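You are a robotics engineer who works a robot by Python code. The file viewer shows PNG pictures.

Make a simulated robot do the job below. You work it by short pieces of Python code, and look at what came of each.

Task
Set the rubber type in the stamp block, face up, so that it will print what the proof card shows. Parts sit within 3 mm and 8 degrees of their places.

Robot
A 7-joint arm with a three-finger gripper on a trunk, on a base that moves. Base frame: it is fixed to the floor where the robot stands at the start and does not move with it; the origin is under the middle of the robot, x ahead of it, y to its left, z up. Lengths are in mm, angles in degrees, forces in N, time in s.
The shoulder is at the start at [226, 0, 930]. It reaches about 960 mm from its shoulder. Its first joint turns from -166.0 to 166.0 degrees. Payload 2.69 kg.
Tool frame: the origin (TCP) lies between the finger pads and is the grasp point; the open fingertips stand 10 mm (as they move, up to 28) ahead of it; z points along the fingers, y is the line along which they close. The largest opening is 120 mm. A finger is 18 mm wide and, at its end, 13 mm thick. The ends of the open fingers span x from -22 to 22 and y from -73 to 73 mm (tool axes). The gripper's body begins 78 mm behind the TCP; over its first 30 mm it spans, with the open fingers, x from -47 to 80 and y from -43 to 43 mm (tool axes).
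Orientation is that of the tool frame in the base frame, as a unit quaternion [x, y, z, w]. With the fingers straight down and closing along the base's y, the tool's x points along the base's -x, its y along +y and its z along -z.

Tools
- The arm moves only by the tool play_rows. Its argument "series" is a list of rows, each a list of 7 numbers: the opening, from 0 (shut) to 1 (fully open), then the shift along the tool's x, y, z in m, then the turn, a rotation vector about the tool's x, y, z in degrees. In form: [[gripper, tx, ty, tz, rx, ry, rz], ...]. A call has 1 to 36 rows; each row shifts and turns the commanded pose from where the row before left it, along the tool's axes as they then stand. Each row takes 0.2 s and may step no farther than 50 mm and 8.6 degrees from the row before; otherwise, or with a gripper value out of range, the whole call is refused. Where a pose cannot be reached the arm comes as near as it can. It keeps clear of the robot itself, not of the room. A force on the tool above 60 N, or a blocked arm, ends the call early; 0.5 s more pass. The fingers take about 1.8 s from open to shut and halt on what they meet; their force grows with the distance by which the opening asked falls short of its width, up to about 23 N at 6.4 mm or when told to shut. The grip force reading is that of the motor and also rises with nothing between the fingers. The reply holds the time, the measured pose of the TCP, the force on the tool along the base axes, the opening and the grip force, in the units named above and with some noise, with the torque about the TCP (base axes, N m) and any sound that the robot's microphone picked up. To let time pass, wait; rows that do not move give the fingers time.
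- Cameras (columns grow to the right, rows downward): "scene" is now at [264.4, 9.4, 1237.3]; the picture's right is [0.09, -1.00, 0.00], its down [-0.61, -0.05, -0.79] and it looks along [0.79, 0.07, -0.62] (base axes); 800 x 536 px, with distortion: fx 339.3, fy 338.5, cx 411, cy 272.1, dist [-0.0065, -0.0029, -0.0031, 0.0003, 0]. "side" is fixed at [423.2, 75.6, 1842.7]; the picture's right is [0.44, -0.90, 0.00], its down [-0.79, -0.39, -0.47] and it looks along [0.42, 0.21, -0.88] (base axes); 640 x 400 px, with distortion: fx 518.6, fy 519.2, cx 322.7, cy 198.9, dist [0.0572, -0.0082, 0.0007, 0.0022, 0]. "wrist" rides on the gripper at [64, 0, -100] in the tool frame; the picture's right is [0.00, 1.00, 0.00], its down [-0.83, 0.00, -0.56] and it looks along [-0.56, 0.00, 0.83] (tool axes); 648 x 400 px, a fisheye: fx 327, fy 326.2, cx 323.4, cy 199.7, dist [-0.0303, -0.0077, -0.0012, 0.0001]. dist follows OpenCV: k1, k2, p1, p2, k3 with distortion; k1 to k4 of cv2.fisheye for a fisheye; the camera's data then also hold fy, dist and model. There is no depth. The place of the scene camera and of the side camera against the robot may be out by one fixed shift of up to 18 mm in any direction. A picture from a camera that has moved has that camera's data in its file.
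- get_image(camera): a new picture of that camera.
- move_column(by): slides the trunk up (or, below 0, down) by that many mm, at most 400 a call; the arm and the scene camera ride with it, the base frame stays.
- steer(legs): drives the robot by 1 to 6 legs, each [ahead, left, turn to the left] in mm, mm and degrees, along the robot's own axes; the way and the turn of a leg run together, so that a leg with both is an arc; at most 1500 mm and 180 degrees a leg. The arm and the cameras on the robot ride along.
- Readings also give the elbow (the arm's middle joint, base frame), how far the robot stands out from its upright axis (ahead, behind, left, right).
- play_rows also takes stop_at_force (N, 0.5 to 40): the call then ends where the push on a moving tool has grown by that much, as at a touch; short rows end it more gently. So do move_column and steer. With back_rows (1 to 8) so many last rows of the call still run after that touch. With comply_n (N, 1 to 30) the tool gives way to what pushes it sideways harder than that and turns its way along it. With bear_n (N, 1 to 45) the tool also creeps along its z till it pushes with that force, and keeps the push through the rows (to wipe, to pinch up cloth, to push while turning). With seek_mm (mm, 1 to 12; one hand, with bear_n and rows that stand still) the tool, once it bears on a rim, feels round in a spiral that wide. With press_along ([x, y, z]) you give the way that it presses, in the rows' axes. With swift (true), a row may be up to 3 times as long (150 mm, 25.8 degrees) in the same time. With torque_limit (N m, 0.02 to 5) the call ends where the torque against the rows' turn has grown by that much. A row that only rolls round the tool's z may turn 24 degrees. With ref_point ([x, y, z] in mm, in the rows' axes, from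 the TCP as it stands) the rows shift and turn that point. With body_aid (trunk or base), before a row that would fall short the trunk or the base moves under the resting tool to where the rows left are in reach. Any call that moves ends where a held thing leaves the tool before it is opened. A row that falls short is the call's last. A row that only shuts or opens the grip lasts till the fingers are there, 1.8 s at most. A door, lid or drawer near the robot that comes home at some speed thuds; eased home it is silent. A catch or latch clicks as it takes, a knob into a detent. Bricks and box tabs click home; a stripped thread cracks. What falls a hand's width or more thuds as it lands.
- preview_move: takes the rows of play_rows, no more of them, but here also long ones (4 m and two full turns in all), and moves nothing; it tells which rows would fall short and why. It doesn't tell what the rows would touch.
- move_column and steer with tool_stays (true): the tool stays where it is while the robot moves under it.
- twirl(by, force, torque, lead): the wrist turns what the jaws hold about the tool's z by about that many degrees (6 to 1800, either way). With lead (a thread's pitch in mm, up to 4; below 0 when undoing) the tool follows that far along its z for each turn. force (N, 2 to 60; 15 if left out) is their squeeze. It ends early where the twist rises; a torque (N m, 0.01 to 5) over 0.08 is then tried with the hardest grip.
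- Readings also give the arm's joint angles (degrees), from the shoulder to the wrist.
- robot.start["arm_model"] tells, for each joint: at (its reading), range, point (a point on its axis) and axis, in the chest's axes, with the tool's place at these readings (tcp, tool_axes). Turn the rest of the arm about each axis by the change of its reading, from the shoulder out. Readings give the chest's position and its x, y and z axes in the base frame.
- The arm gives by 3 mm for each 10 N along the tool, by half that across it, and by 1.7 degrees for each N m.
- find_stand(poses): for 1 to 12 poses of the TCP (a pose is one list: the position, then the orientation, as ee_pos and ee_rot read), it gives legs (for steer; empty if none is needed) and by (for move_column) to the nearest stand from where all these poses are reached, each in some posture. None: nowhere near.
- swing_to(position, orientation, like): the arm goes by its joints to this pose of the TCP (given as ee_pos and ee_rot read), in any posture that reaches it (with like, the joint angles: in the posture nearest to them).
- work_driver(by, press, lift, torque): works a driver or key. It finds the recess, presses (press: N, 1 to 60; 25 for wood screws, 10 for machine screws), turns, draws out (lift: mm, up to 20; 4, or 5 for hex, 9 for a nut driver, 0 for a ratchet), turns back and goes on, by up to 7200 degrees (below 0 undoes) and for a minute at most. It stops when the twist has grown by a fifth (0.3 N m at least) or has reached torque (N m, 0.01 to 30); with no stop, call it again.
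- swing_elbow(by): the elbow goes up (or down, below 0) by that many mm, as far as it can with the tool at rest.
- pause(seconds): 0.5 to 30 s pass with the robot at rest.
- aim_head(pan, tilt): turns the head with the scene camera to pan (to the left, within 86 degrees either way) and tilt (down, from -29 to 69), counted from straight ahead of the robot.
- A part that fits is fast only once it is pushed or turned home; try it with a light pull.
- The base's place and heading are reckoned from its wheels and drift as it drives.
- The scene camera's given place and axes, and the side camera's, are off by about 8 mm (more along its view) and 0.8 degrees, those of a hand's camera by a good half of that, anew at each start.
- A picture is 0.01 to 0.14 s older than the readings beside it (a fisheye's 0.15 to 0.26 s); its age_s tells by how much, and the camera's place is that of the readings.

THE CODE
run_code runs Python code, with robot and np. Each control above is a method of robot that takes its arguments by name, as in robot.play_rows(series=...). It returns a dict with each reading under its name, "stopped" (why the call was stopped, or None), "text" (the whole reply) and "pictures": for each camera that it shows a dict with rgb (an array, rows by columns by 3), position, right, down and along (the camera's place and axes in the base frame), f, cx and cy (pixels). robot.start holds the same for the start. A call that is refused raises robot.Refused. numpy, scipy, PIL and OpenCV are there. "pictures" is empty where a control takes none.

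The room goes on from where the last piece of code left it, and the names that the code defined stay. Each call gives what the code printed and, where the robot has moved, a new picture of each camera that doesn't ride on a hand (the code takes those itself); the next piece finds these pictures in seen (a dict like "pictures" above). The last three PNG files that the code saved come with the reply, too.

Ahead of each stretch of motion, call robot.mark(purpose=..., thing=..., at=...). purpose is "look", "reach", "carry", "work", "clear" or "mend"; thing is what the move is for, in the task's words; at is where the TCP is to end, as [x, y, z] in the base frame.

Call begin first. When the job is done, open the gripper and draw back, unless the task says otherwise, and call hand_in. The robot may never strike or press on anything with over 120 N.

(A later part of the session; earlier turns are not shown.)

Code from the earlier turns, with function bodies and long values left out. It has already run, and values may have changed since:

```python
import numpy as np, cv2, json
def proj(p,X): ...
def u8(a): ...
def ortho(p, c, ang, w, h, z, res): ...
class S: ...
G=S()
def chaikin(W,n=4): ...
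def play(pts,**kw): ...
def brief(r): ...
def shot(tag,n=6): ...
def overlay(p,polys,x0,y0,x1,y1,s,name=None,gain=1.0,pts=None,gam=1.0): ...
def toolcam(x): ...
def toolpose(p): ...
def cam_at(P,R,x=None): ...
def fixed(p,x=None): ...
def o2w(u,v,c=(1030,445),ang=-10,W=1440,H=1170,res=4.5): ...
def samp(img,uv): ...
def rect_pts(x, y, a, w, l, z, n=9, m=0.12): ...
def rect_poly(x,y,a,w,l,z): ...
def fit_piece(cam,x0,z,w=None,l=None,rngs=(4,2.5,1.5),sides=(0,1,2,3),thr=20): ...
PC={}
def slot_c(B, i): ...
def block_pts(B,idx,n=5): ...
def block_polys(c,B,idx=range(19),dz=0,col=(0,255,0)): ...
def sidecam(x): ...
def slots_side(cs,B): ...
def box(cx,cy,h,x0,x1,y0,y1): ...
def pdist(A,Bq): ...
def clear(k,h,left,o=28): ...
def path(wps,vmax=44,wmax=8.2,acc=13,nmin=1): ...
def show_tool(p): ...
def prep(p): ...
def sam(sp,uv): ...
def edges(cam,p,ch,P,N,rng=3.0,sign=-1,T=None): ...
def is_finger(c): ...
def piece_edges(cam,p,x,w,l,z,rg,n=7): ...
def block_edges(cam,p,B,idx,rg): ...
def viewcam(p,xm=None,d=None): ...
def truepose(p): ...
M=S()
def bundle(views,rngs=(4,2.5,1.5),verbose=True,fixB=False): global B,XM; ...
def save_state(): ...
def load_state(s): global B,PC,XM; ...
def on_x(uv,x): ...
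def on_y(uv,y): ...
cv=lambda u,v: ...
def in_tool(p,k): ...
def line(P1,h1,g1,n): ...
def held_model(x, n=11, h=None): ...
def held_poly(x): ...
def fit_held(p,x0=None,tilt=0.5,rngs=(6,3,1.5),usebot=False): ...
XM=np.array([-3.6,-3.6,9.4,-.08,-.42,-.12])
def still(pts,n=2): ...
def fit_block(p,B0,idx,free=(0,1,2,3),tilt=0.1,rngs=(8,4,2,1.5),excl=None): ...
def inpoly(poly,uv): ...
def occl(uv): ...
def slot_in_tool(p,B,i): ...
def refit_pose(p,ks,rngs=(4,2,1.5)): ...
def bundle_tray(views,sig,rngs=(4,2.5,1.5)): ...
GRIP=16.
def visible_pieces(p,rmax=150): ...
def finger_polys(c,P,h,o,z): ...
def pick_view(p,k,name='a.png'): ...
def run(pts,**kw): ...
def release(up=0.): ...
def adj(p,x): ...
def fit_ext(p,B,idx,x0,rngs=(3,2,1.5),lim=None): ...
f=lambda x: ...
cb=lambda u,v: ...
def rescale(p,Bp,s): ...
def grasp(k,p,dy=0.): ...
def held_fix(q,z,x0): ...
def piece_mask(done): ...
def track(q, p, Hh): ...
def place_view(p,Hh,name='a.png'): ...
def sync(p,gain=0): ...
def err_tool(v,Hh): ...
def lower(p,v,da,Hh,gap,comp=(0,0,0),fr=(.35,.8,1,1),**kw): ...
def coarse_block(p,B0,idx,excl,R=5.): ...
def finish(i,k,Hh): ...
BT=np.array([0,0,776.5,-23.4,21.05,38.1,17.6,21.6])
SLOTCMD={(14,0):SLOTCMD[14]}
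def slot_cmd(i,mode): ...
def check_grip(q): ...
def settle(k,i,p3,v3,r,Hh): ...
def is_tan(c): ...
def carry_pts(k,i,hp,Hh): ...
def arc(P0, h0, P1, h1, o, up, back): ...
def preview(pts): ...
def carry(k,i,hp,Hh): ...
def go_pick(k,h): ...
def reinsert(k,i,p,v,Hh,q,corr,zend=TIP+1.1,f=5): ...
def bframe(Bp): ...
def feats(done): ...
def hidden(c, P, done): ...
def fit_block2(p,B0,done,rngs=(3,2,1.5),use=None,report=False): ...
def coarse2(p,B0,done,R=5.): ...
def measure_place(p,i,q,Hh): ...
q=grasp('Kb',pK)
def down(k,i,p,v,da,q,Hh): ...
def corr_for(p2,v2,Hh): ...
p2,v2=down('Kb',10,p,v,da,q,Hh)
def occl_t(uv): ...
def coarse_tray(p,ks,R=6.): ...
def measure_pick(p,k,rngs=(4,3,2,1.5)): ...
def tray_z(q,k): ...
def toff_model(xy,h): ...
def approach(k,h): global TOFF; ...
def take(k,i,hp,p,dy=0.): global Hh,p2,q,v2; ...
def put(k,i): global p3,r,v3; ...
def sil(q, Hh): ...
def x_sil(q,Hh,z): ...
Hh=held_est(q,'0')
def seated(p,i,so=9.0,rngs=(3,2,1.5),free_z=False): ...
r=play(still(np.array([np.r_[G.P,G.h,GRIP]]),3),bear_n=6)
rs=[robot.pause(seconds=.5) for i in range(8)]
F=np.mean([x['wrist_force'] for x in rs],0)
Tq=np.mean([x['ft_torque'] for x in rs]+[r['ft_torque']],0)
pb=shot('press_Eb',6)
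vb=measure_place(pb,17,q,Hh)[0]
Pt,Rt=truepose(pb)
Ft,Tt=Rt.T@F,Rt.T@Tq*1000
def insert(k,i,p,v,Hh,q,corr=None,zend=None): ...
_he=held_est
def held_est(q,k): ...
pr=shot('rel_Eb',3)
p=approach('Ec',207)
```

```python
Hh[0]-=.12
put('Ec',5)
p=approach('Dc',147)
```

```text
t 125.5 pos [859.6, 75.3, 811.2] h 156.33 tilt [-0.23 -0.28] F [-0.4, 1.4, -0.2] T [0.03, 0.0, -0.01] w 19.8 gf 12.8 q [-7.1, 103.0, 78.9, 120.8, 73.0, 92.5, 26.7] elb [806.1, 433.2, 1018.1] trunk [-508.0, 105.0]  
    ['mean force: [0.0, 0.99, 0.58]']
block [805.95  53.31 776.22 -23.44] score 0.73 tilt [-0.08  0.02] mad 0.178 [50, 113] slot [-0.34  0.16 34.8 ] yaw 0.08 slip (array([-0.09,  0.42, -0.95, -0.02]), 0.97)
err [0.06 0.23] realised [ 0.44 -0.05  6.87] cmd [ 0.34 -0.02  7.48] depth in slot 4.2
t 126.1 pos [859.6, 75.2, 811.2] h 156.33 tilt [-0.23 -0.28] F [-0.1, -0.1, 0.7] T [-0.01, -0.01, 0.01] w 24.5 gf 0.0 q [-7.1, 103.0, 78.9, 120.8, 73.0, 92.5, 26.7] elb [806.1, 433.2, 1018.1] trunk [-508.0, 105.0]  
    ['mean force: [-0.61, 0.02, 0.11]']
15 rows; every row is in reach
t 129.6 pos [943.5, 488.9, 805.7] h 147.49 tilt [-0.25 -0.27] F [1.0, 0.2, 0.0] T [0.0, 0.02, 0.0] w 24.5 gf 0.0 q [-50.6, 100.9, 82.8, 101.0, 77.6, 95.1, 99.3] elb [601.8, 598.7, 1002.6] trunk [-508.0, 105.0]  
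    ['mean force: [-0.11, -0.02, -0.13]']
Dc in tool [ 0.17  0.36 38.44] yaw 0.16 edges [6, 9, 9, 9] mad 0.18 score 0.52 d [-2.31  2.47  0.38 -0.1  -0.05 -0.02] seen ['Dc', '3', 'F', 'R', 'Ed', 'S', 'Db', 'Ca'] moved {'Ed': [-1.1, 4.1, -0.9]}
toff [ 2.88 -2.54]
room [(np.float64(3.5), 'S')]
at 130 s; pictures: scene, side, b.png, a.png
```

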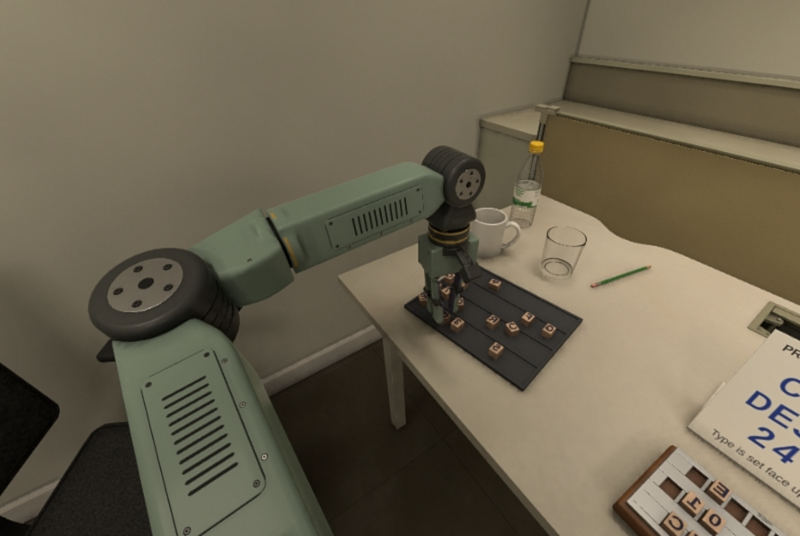

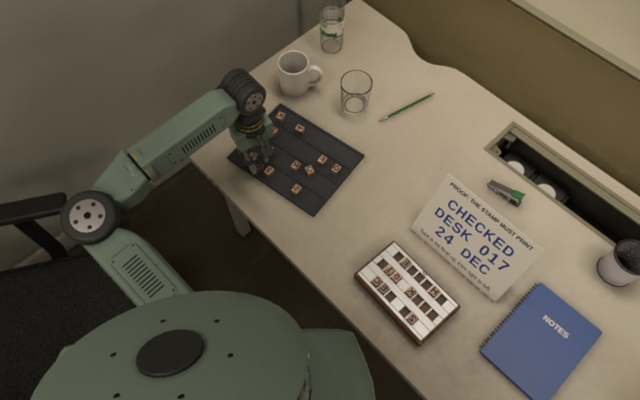

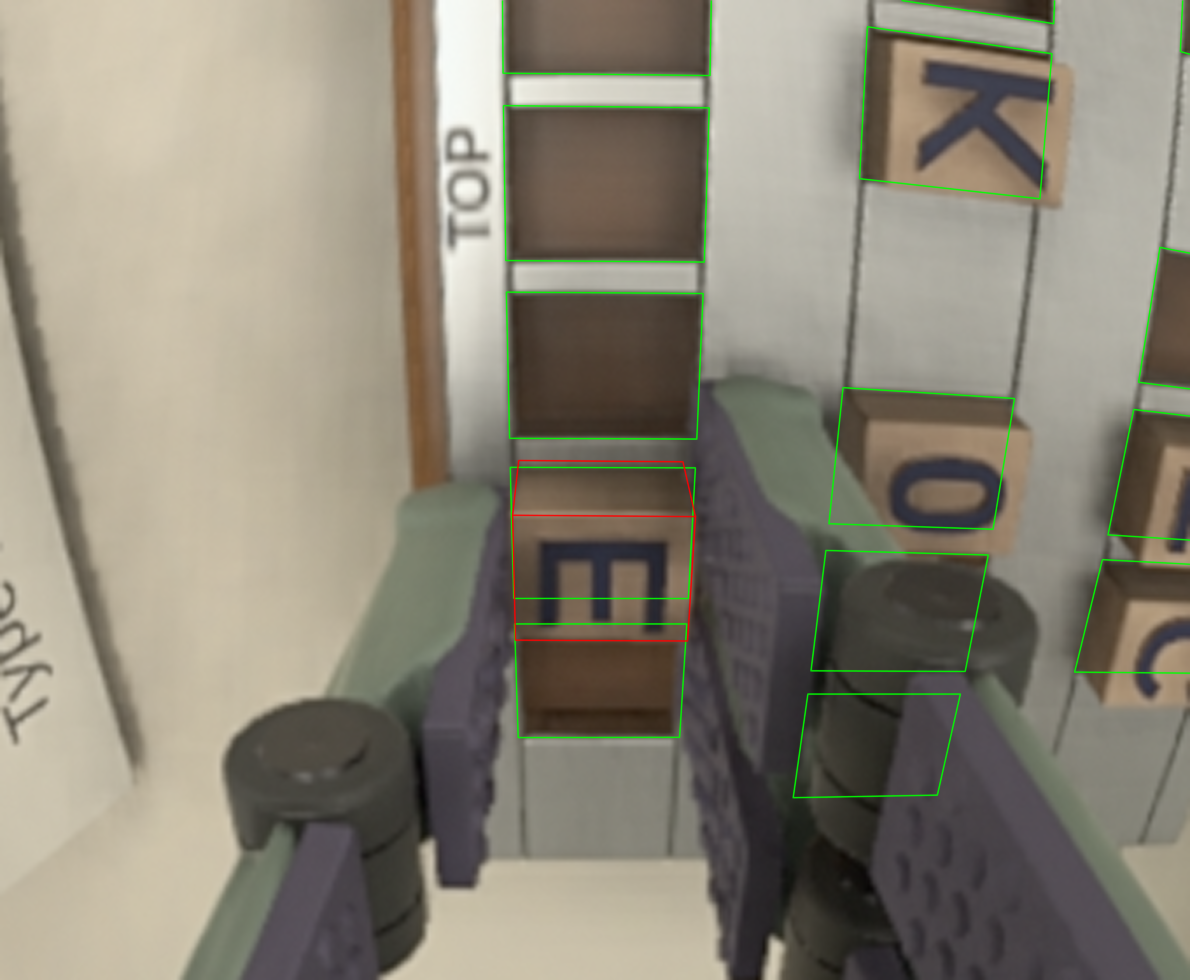

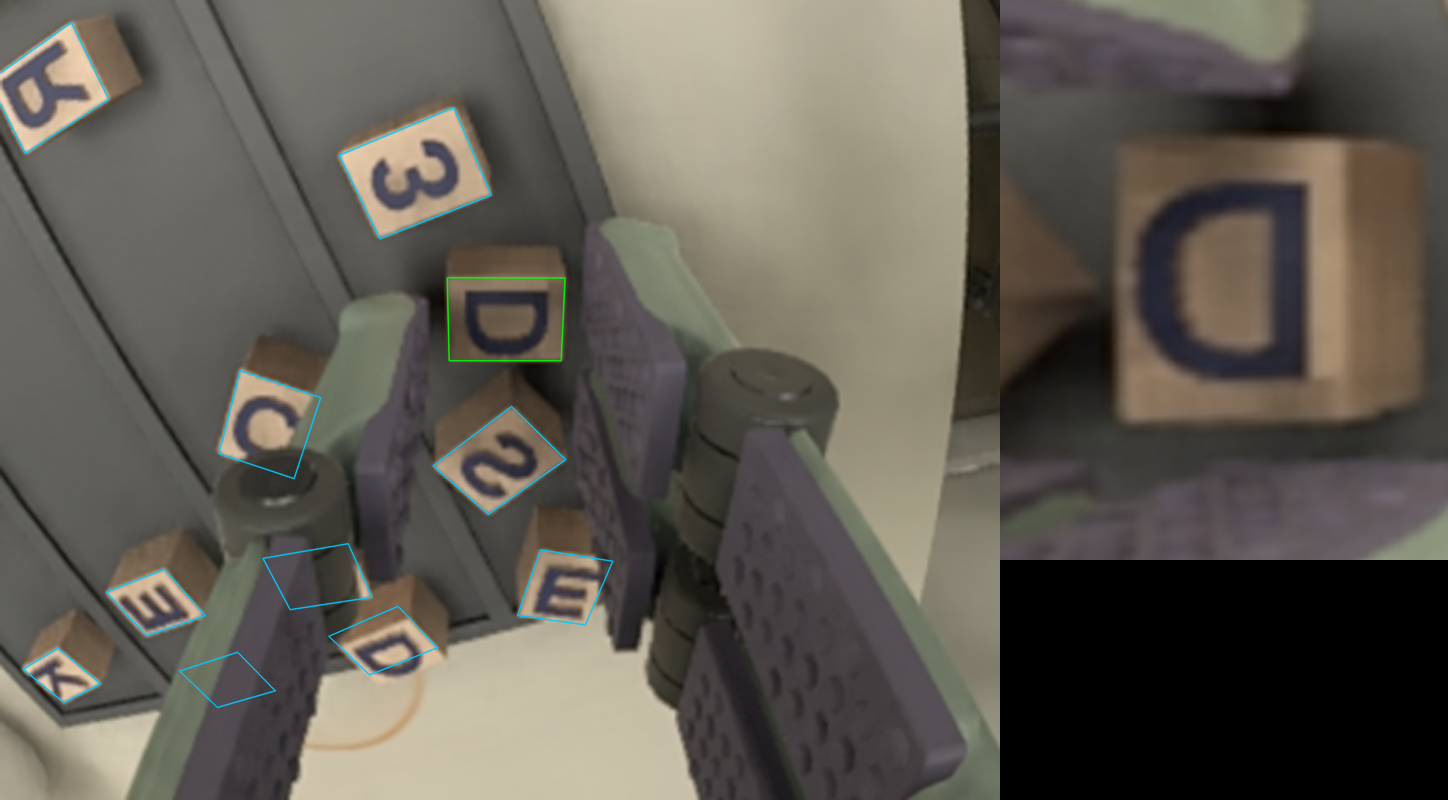

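```python
pDc=p
PC['Db'][:2]+=[-.5,3.8];PC['Da'][:2]+=[-.3,3.5]
take('Dc',16,156,p)
_=overlay(q,[(proj(toolcam(XM),held_poly(Hh)),(255,0,0))]+[(proj(viewcam(q),rect_poly(*PC[j],16,20,M.zt)),(0,200,255)) for j in ('Db','Ed','S','7','Da','Ea')],200,110,420,340,4,'a.png',gam=.7)
```

```text
t 131.6 pos [943.3, 488.0, 789.8] h 147.64 tilt [0.15 0.21] F [0.0, 0.2, 0.0] T [-0.06, -0.01, 0.02] w 19.8 gf 13.4 q [-51.0, 99.8, 84.0, 102.2, 79.2, 93.6, 98.9] elb [601.5, 603.7, 994.9] trunk [-508.0, 105.0]  
    ['mean force: [-0.23, 0.09, 0.21]']
held [ 1.29 -0.2  20.4  -0.   -0.   -1.11] 0.401 [11, 11, 10, 6] [(-1.02, 11), (1.55, 0)]
z by size 20.40 by tray 22.698136310284326 x by fit 1.16, by outline [0.65 0.95]
[ 0.8  -0.14 20.65 -0.   -0.   -1.11]
15 rows; every row is in reach
t 135.1 pos [779.6, 78.3, 825.2] h 156.74 tilt [-0.35 -0.09] F [-0.5, 0.4, 0.2] T [0.01, 0.02, 0.01] w 19.8 gf 12.9 q [-9.6, 108.0, 74.0, 132.4, 65.8, 88.9, 16.6] elb [789.1, 442.2, 1054.5] trunk [-508.0, 105.0]  
    ['mean force: [-0.19, -0.1, -0.15]']
block [808.43  52.84 776.75 -23.41] score 0.70 tilt [ 0.   -0.28] mad 0.191 [83, 128] slot [ 1.5   1.65 48.71] yaw -0.24 slip (array([-0.01, -0.02,  0.03, -0.04]), 0.96)
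err [0.8  1.85]
t 136.4 pos [777.8, 78.8, 817.5] h 156.74 tilt [-0.35 -0.09] F [-0.1, -0.2, -0.1] T [-0.01, -0.01, 0.02] w 19.8 gf 13.2 q [-9.6, 107.6, 75.1, 133.2, 66.8, 88.1, 16.1] elb [792.9, 441.1, 1048.0] trunk [-508.0, 105.0]  
    ['mean force: [-0.16, -0.19, 0.42]']
block [808.4   52.42 776.25 -23.53] score 0.69 tilt [ 0.04 -0.19] mad 0.214 [84, 126] slot [ 1.26  0.01 40.85] yaw -0.35 slip (array([-0.  , -0.01,  0.02,  0.02]), 0.97)
err [0.56 0.2 ] realised [0.24 1.65 7.86]
corr [ 0.41 -0.  ]
at 136 s; pictures: scene, side, b.png, a.png
```

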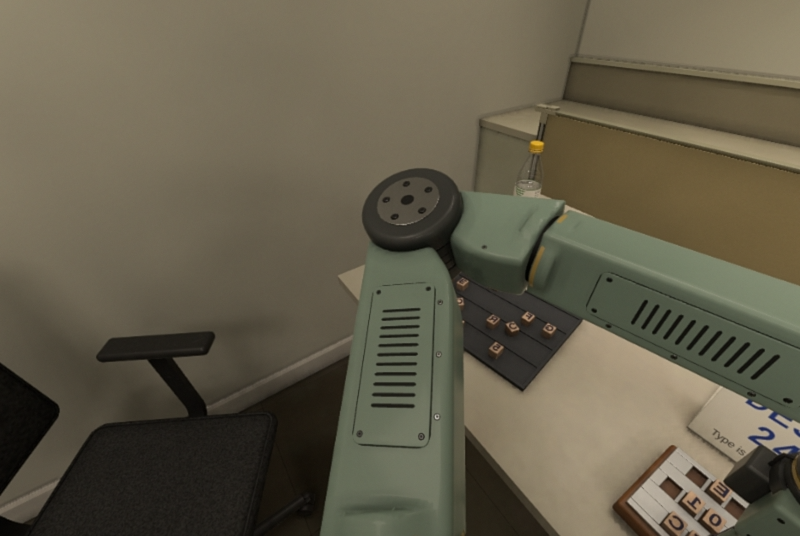

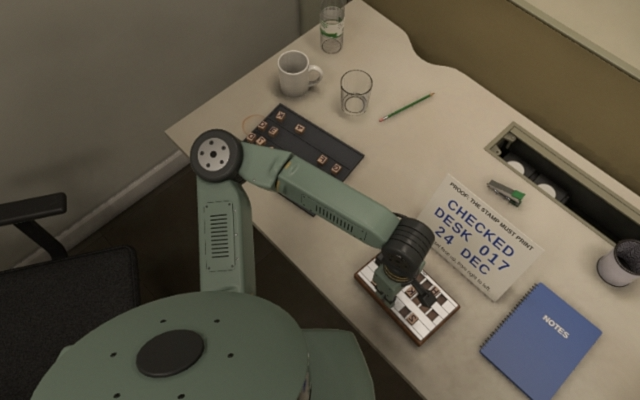

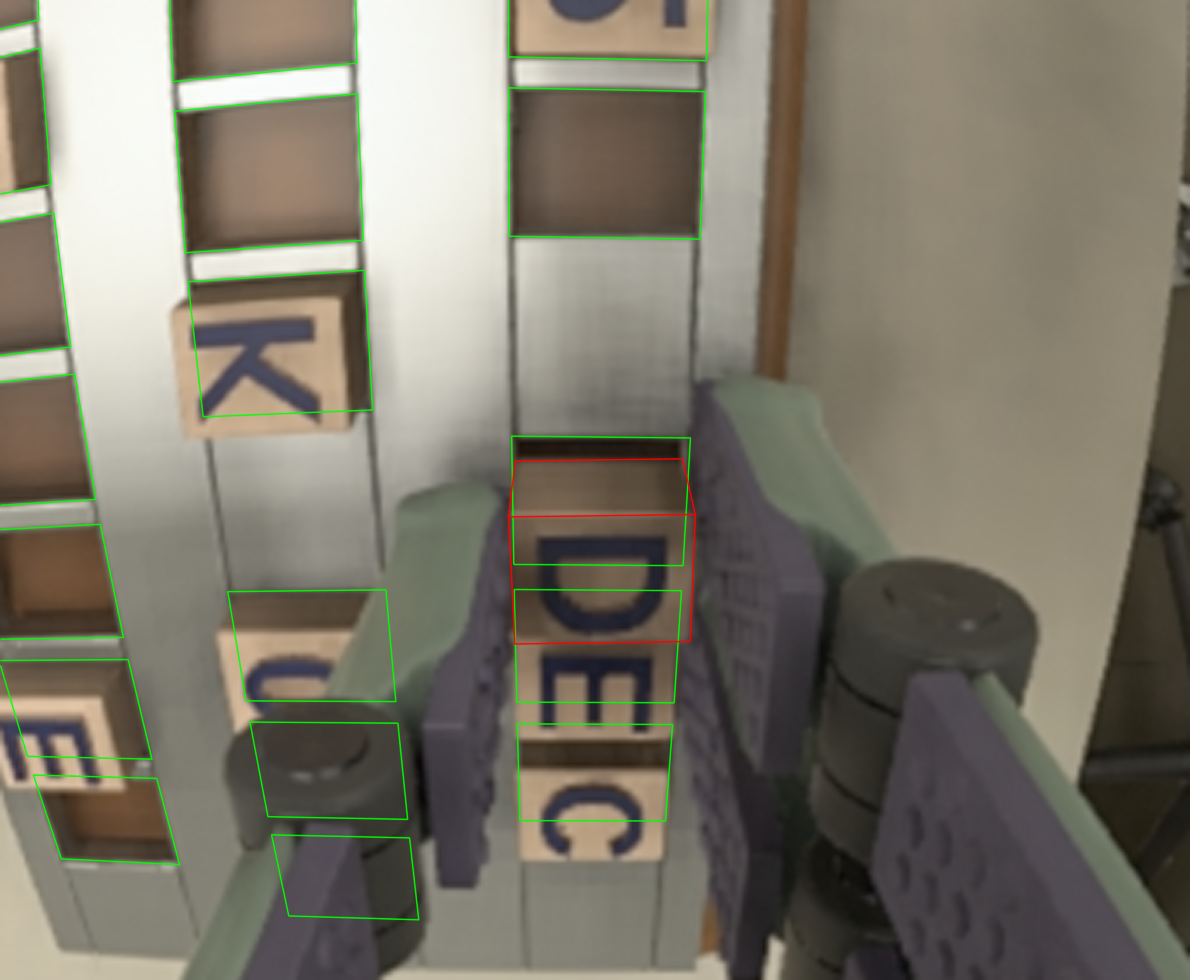

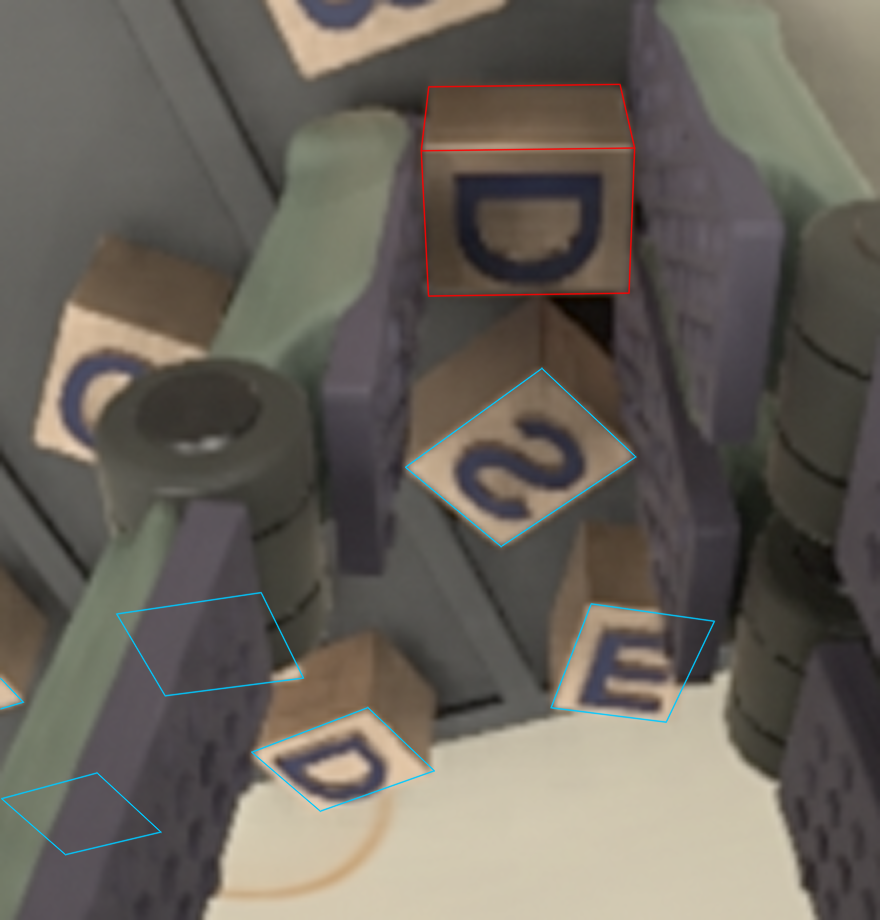

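```python
import inspect
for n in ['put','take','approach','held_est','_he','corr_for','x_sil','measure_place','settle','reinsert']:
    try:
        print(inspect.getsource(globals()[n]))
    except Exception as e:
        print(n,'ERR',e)
print(Hh,v2,G.P,G.h)
print(q.keys())
```

```text
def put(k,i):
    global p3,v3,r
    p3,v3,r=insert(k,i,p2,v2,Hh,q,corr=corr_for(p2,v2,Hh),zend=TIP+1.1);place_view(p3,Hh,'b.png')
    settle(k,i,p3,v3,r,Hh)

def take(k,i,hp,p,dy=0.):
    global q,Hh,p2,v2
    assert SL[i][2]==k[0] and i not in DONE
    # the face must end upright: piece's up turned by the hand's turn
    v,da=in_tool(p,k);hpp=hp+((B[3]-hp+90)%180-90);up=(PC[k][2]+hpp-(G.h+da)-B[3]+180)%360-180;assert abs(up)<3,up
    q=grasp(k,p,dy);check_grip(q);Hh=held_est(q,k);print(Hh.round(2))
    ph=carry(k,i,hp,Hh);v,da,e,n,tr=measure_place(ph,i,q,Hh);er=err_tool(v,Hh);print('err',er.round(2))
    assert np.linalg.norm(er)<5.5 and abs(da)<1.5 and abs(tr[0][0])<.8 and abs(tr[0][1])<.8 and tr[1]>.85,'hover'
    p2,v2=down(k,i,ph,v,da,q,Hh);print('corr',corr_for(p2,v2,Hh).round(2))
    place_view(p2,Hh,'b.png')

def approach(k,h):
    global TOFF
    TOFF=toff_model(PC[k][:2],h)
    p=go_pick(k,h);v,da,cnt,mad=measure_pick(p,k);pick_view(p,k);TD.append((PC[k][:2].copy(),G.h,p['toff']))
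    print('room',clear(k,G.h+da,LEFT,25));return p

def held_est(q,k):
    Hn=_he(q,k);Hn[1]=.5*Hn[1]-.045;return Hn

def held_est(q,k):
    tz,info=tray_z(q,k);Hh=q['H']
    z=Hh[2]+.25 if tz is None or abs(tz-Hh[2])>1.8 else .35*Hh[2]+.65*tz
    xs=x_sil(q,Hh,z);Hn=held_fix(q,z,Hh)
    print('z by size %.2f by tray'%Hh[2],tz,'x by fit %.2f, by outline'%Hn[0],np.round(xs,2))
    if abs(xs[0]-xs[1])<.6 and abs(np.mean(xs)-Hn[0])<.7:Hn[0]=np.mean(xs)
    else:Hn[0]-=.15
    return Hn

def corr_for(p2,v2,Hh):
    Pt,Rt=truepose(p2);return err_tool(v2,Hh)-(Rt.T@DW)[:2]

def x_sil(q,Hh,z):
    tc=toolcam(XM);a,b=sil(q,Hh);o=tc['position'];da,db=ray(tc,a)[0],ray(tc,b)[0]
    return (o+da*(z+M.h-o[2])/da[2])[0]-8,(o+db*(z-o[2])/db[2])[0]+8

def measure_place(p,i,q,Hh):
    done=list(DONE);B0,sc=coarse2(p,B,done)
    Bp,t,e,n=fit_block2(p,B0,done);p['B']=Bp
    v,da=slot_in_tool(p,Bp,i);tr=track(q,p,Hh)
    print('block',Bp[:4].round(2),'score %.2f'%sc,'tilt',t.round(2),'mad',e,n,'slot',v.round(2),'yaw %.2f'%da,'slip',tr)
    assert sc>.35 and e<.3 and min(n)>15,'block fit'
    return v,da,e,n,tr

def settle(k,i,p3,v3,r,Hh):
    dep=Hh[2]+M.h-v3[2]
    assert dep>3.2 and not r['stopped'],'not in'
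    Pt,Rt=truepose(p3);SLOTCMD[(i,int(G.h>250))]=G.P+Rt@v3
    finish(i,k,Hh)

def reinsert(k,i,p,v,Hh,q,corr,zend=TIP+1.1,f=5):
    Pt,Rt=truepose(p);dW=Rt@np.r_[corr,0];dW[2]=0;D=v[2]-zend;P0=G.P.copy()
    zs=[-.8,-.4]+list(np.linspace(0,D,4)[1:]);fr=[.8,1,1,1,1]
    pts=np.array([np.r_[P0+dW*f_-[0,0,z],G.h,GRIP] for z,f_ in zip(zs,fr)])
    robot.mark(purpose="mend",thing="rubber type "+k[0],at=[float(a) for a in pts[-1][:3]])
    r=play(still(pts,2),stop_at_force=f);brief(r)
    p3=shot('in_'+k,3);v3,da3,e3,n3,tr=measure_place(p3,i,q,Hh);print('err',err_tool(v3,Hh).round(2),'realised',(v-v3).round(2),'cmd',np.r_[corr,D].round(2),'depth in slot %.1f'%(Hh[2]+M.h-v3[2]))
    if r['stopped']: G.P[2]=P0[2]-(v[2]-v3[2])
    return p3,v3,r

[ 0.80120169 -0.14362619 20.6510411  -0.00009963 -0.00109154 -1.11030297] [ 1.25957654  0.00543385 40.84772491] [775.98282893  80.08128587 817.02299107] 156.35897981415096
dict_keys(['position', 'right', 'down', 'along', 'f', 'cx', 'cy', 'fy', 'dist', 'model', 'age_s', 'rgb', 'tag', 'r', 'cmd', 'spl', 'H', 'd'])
at 136 s; pictures: none, as the robot has not moved
```

```python
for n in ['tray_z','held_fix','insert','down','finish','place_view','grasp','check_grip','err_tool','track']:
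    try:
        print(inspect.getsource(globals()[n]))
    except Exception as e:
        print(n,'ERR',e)
print(q['H'].round(2))
for z in (20.65,22,22.7,23.2):
    print(z,np.round(x_sil(q,q['H'],z),2),held_fix(q,z,q['H']).round(2))
from PIL import Image
Image.fromarray(q['rgb']).resize((1296,800),Image.LANCZOS).save('c.png')
```

```text
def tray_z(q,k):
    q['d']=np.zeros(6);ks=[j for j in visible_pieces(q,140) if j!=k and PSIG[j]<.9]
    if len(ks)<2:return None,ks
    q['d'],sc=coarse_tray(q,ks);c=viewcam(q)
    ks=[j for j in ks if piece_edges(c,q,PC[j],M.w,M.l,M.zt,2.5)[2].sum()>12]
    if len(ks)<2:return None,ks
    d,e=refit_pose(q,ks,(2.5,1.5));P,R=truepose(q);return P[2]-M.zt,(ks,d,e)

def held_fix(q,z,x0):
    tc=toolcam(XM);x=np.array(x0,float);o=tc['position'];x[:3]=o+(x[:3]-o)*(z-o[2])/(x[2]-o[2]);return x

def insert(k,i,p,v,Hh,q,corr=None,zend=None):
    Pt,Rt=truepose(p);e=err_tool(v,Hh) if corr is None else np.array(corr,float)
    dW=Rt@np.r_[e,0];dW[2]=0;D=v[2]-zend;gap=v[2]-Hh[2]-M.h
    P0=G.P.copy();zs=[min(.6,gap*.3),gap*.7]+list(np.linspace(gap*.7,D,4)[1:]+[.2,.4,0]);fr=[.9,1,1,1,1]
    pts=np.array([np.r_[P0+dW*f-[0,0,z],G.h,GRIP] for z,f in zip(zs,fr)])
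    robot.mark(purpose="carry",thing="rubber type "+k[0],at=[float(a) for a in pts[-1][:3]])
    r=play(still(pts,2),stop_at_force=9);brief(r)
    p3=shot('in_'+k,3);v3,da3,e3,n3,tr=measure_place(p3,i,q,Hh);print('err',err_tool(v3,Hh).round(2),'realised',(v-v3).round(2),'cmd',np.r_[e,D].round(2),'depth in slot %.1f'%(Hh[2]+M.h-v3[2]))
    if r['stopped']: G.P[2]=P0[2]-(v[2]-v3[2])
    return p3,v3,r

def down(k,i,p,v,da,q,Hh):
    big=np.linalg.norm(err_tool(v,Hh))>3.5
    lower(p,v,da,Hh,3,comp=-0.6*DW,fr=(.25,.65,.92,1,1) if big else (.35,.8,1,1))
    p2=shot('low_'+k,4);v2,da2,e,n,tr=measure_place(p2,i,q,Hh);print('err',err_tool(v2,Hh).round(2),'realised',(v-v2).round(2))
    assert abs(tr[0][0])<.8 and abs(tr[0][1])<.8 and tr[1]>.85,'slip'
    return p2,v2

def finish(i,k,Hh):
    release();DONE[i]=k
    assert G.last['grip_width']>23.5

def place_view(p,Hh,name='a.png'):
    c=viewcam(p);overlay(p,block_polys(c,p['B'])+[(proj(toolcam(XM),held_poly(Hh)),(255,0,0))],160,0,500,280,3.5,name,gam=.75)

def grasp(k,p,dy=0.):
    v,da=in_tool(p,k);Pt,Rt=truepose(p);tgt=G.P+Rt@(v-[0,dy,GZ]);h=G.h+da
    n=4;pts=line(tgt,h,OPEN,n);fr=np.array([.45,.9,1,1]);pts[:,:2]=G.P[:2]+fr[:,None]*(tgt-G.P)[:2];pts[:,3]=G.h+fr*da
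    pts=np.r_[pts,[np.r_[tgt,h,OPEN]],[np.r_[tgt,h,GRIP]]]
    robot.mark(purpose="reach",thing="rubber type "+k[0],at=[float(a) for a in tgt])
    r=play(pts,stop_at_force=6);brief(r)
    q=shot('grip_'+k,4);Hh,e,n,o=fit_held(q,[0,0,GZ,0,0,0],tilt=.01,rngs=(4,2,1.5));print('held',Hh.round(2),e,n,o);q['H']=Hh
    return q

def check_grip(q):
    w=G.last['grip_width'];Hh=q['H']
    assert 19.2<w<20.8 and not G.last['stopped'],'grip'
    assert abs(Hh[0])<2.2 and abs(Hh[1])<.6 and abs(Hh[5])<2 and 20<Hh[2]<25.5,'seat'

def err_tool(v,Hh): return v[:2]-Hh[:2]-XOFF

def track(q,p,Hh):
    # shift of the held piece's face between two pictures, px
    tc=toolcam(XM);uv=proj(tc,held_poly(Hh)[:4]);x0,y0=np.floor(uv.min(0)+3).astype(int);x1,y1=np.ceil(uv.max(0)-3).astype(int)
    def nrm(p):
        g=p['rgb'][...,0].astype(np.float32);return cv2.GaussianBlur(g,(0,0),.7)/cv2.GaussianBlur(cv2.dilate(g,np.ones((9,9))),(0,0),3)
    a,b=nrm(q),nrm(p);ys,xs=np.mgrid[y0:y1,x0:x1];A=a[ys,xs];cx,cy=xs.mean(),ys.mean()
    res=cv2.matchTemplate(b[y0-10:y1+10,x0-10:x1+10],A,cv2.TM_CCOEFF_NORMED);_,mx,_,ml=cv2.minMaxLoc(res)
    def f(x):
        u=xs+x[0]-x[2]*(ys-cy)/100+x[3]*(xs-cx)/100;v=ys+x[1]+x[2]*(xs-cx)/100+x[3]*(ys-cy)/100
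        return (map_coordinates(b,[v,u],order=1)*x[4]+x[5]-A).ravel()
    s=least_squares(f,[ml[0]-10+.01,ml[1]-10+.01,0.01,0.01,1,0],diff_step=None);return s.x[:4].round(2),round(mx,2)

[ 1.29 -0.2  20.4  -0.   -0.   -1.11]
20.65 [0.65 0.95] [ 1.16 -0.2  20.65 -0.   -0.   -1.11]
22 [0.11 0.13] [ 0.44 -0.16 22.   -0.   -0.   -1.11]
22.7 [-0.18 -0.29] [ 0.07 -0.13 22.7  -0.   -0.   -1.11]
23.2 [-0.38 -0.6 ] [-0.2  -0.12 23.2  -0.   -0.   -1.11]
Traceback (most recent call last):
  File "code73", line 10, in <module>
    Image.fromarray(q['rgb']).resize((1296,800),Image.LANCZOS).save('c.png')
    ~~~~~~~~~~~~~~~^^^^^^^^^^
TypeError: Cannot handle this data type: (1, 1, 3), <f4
at 136 s; pictures: none, as the robot has not moved
```

```python
Hn=held_fix(q,22.45,q['H']);Hn[0]=np.mean(x_sil(q,q['H'],22.45));Hn[1]=.5*Hn[1]-.045
print(Hn.round(2),err_tool(v2,Hn),corr_for(p2,v2,Hn),v2[2]-Hn[2]-M.h)
place_view(p2,Hn,'b.png')
overlay(q,[(proj(toolcam(XM),held_poly(Hn)),(255,0,0))],260,60,400,220,6,'c.png',gam=.75)
```

```text
[-0.11 -0.12 22.45 -0.   -0.   -1.11] [1.46949838 0.17154838] [ 1.32029202 -0.02904074] 2.397724905318668
at 136 s; pictures: b.png, c.png
```

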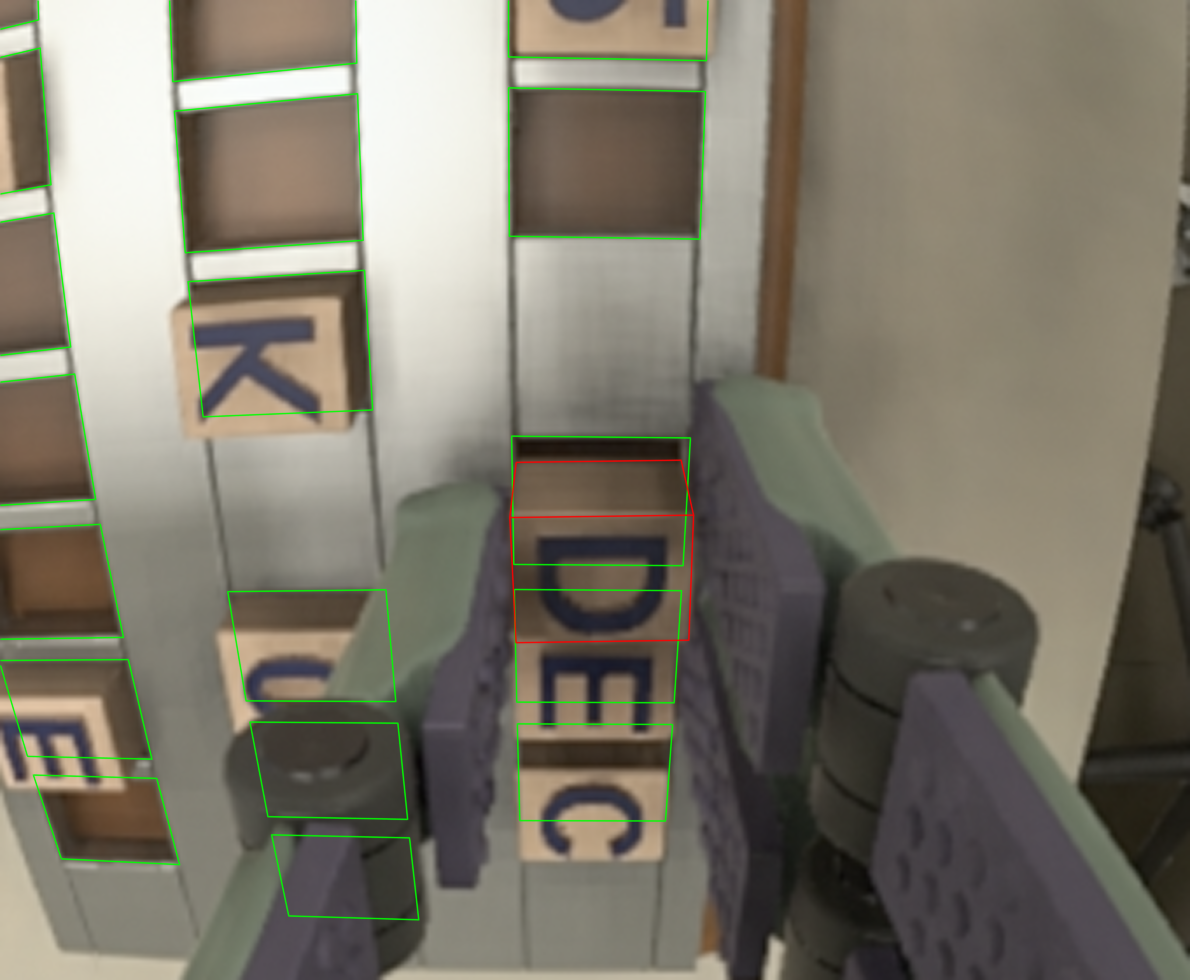

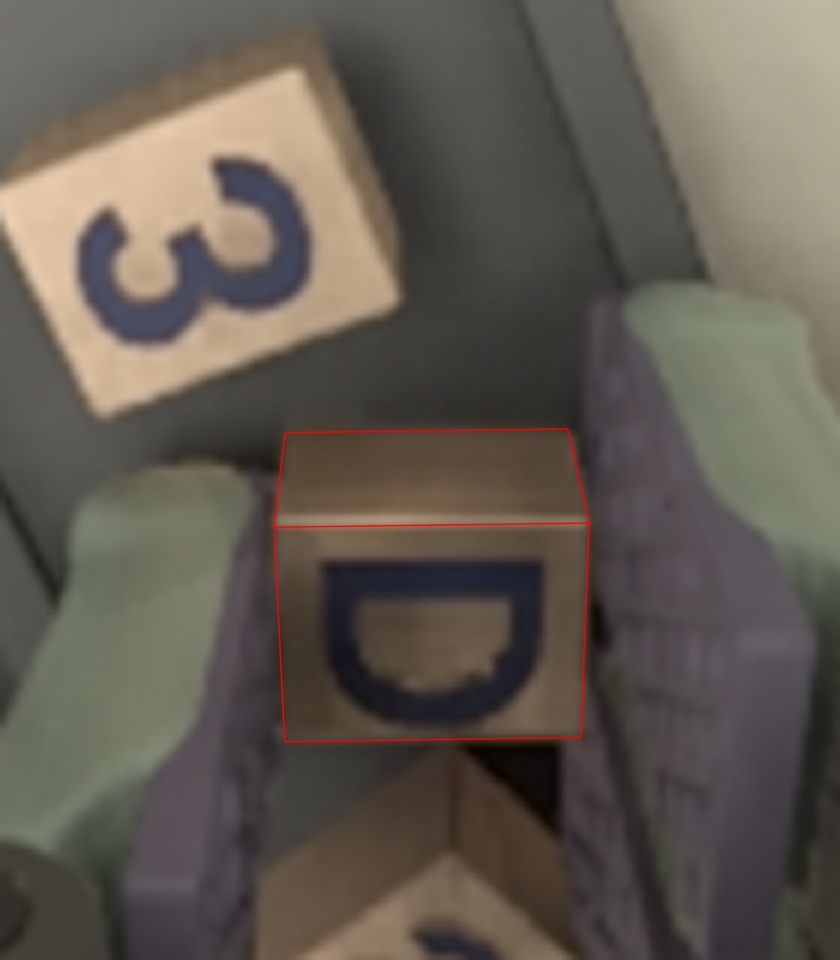

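```python
Hh=Hn.copy()
def held_est(q,k):
    tz,info=tray_z(q,k);H0=q['H']
    zs=np.arange(20,25.5,.05);dd=np.array([np.subtract(*x_sil(q,H0,z)) for z in zs[::10]]);zo=float(np.interp(0,dd,zs[::10]))
    if tz is not None and abs(tz-22.9)<1.4:
        z=.35*H0[2]+.65*tz if abs(tz-H0[2])<1.2 else (.35*zo+.65*tz if abs(zo-tz)<1.5 else tz)
    elif tz is not None and abs(tz-H0[2])<1.2: z=.35*H0[2]+.65*tz
    else: z=np.median([H0[2]+.25,zo,22.8])
    xs=x_sil(q,H0,z);Hn=held_fix(q,z,H0)
    print('z by size %.2f by outline %.2f by tray'%(H0[2],zo),tz,'x by fit %.2f, by outline'%Hn[0],np.round(xs,2))
    if abs(xs[0]-xs[1])<.6 and abs(np.mean(xs)-Hn[0])<.7:Hn[0]=np.mean(xs)
    else:Hn[0]-=.15
    Hn[1]=.5*Hn[1]-.045
    return Hn
put('Dc',16)
p=approach('S',189)
```

```text
t 138.0 pos [778.0, 78.7, 808.6] h 156.74 tilt [-0.35 -0.09] F [-0.2, 0.6, 0.4] T [0.01, 0.01, -0.02] w 19.8 gf 12.4 q [-9.3, 107.3, 76.1, 133.6, 67.7, 87.5, 15.8] elb [793.6, 438.5, 1044.8] trunk [-508.0, 105.0]  
    ['mean force: [-0.03, 0.36, 0.03]']
block [807.82  52.04 775.29 -23.52] score 0.68 tilt [-0.04 -0.17] mad 0.195 [79, 123] slot [ 0.3  -0.03 33.81] yaw -0.26 slip (array([ 0.  ,  0.02,  0.02, -0.  ]), 0.97)
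err [0.51 0.14] realised [0.96 0.03 7.04] cmd [ 1.32 -0.03  6.65] depth in slot 4.6
t 138.6 pos [778.0, 78.7, 808.6] h 156.74 tilt [-0.35 -0.09] F [-0.2, 0.7, 0.3] T [-0.01, -0.03, -0.04] w 24.4 gf 0.1 q [-9.3, 107.3, 76.1, 133.6, 67.7, 87.5, 15.8] elb [793.6, 438.5, 1044.8] trunk [-508.0, 105.0]  
    ['mean force: [0.46, -0.02, 0.0]']
16 rows; every row is in reach
t 142.3 pos [960.2, 513.3, 805.0] h 189.82 tilt [ 0.18 -0.15] F [-0.2, 0.3, 0.3] T [0.01, 0.01, 0.03] w 24.4 gf 0.0 q [-49.4, 99.4, 82.5, 95.7, 79.8, 96.3, 61.2] elb [608.9, 595.3, 994.4] trunk [-508.0, 105.0]  
    ['mean force: [0.22, 0.11, -0.45]']
S in tool [ 0.6   0.33 37.27] yaw -0.24 edges [9, 9, 9, 9] mad 0.16 score 0.62 d [-1.19  3.22 -0.16 -0.02 -0.15 -0.05] seen ['S', 'Ka', '3', 'Ea', '7', 'Da', 'Ed', 'Db', 'Ca'] moved {'Da': [0.6, 0.6, 1.6], 'Db': [0.7, 0.6, -1.1]}
toff [ 1.79 -2.87]
room []
at 142 s; pictures: scene, side, b.png, a.png
```

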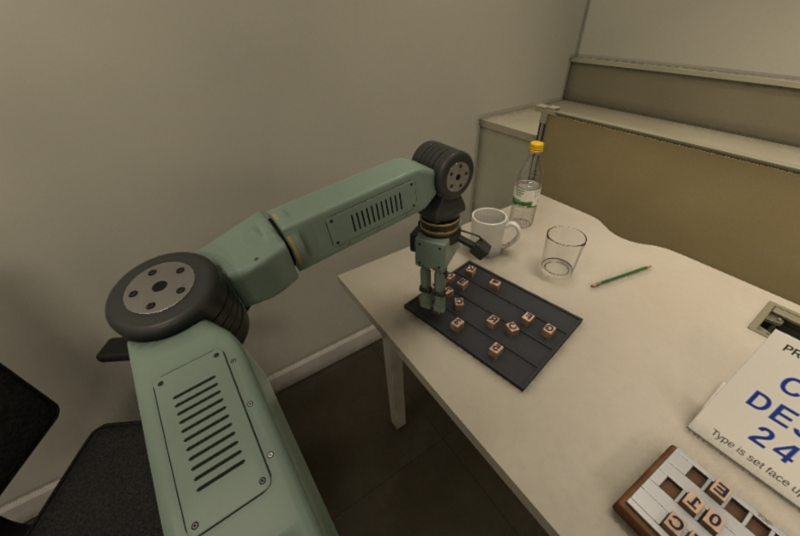

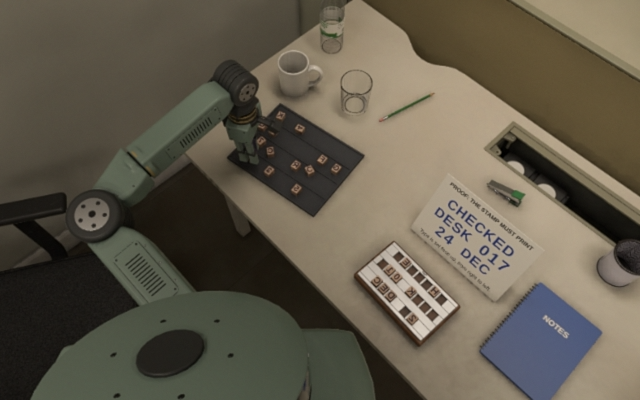

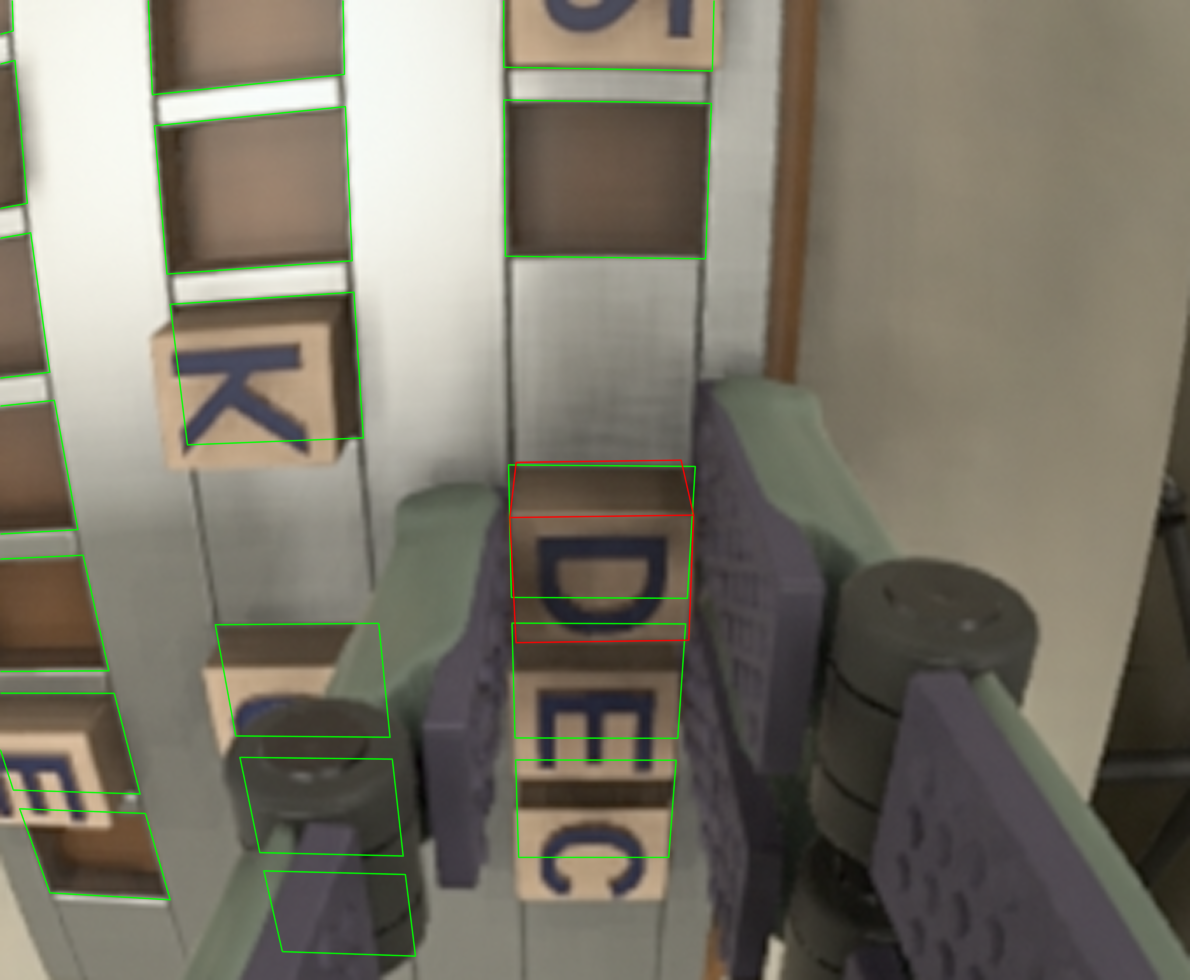

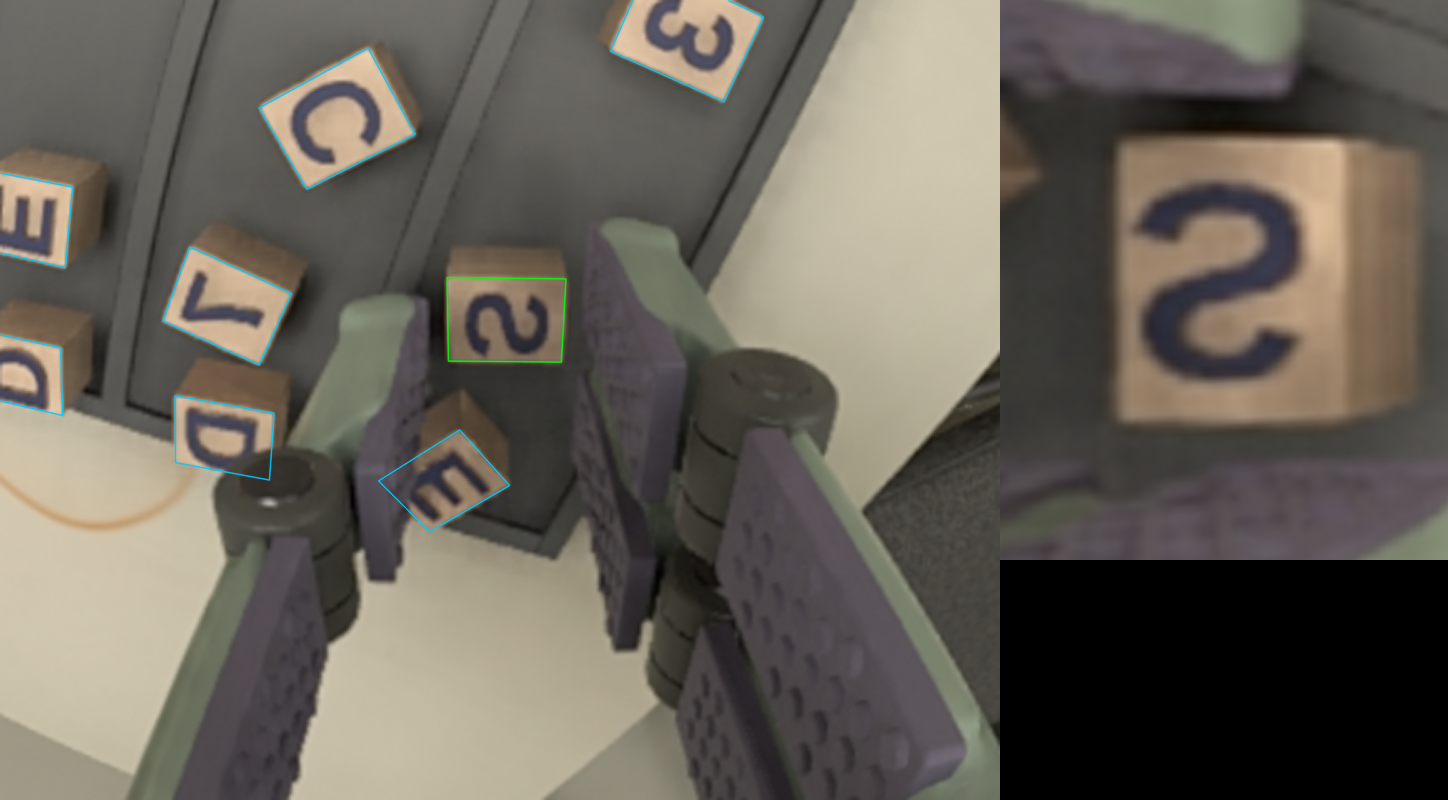

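```python
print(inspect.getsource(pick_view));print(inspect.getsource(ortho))
import glob,os
print(glob.glob('/usr/share/fonts/**/*.ttf',recursive=True)[:40])
try:
    import matplotlib;print(os.listdir(os.path.join(matplotlib.get_data_path(),'fonts/ttf')))
except Exception as e:print(e)
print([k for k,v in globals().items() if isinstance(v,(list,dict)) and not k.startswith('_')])
print(PC['S'])
```

```text
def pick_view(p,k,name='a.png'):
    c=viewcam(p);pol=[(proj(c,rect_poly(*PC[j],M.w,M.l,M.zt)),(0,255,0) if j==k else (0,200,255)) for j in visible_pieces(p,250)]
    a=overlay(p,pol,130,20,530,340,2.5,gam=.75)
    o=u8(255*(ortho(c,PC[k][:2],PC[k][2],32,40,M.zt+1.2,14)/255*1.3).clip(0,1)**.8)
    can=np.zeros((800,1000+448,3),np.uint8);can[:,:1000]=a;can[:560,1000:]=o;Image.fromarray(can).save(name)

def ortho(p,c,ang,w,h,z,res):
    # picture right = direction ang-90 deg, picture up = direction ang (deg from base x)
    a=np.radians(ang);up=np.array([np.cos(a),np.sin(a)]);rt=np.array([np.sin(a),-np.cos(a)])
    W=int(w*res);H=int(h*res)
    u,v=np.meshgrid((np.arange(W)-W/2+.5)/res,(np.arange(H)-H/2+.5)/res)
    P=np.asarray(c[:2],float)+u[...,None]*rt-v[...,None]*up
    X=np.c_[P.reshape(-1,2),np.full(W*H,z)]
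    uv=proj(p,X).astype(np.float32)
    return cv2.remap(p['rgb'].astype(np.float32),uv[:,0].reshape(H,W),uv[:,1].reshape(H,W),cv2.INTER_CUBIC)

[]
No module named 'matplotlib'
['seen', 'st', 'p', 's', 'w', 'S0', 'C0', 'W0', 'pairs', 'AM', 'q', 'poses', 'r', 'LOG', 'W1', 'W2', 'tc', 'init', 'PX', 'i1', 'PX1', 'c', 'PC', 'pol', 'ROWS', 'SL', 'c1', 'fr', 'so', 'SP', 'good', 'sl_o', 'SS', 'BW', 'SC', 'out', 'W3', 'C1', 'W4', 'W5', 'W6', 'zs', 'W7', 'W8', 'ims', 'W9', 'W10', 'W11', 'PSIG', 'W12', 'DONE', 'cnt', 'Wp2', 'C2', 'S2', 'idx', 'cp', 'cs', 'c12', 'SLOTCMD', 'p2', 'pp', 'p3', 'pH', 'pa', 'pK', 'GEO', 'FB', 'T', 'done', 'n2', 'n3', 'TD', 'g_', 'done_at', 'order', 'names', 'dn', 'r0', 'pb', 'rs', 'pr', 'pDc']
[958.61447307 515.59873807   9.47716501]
at 142 s; pictures: none, as the robot has not moved
```

```python
def letter_img(p,k,z=1.0,res=20):
    c=viewcam(p);return ortho(c,PC[k][:2],PC[k][2],20,24,M.zt+z,res)
# several standing pictures averaged
ims_=[robot.get_image(camera='wrist')['pictures']['wrist']['rgb'].astype(np.float32) for _ in range(6)]
pp_=dict(p);pp_['rgb']=np.mean(ims_+[p['rgb']],0)
o=letter_img(pp_,'S');g=o[...,0]
bg=np.percentile(g[60:-60,60:-60],90);fg=np.percentile(g[60:-60,60:-60],8)
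m=(g<(bg+fg)/2);from scipy import ndimage as ndi
lab,n=ndi.label(m);L=lab[240,200] if lab[240,200] else np.bincount(lab[200:280,160:240].ravel())[1:].argmax()+1
m=lab==L;ys,xs=np.nonzero(m);print('bbox',xs.min()/20,xs.max()/20,ys.min()/20,ys.max()/20,'centroid',xs.mean()/20,ys.mean()/20,'mid',(ys.min()+ys.max())/40)
ym=(ys.min()+ys.max())//2
for nm,sl in (('top',ys<ym-20),('bot',ys>ym+20)):print(nm,xs[sl].min()/20,xs[sl].max()/20,(xs[sl].max()-xs[sl].min())/20,sl.sum()/400)
a=u8(255*(o/255*1.3).clip(0,1)**.8)
Image.fromarray(np.concatenate([a,a[:,::-1],a[::-1]],1)).save('a.png')
```

```text
bbox 3.35 15.35 4.85 19.3 centroid 9.441801757046488 12.153728494483083 mid 12.075
top 3.35 15.35 12.0 38.715
bot 3.8 15.15 11.35 41.37
at 142 s; pictures: a.png
```

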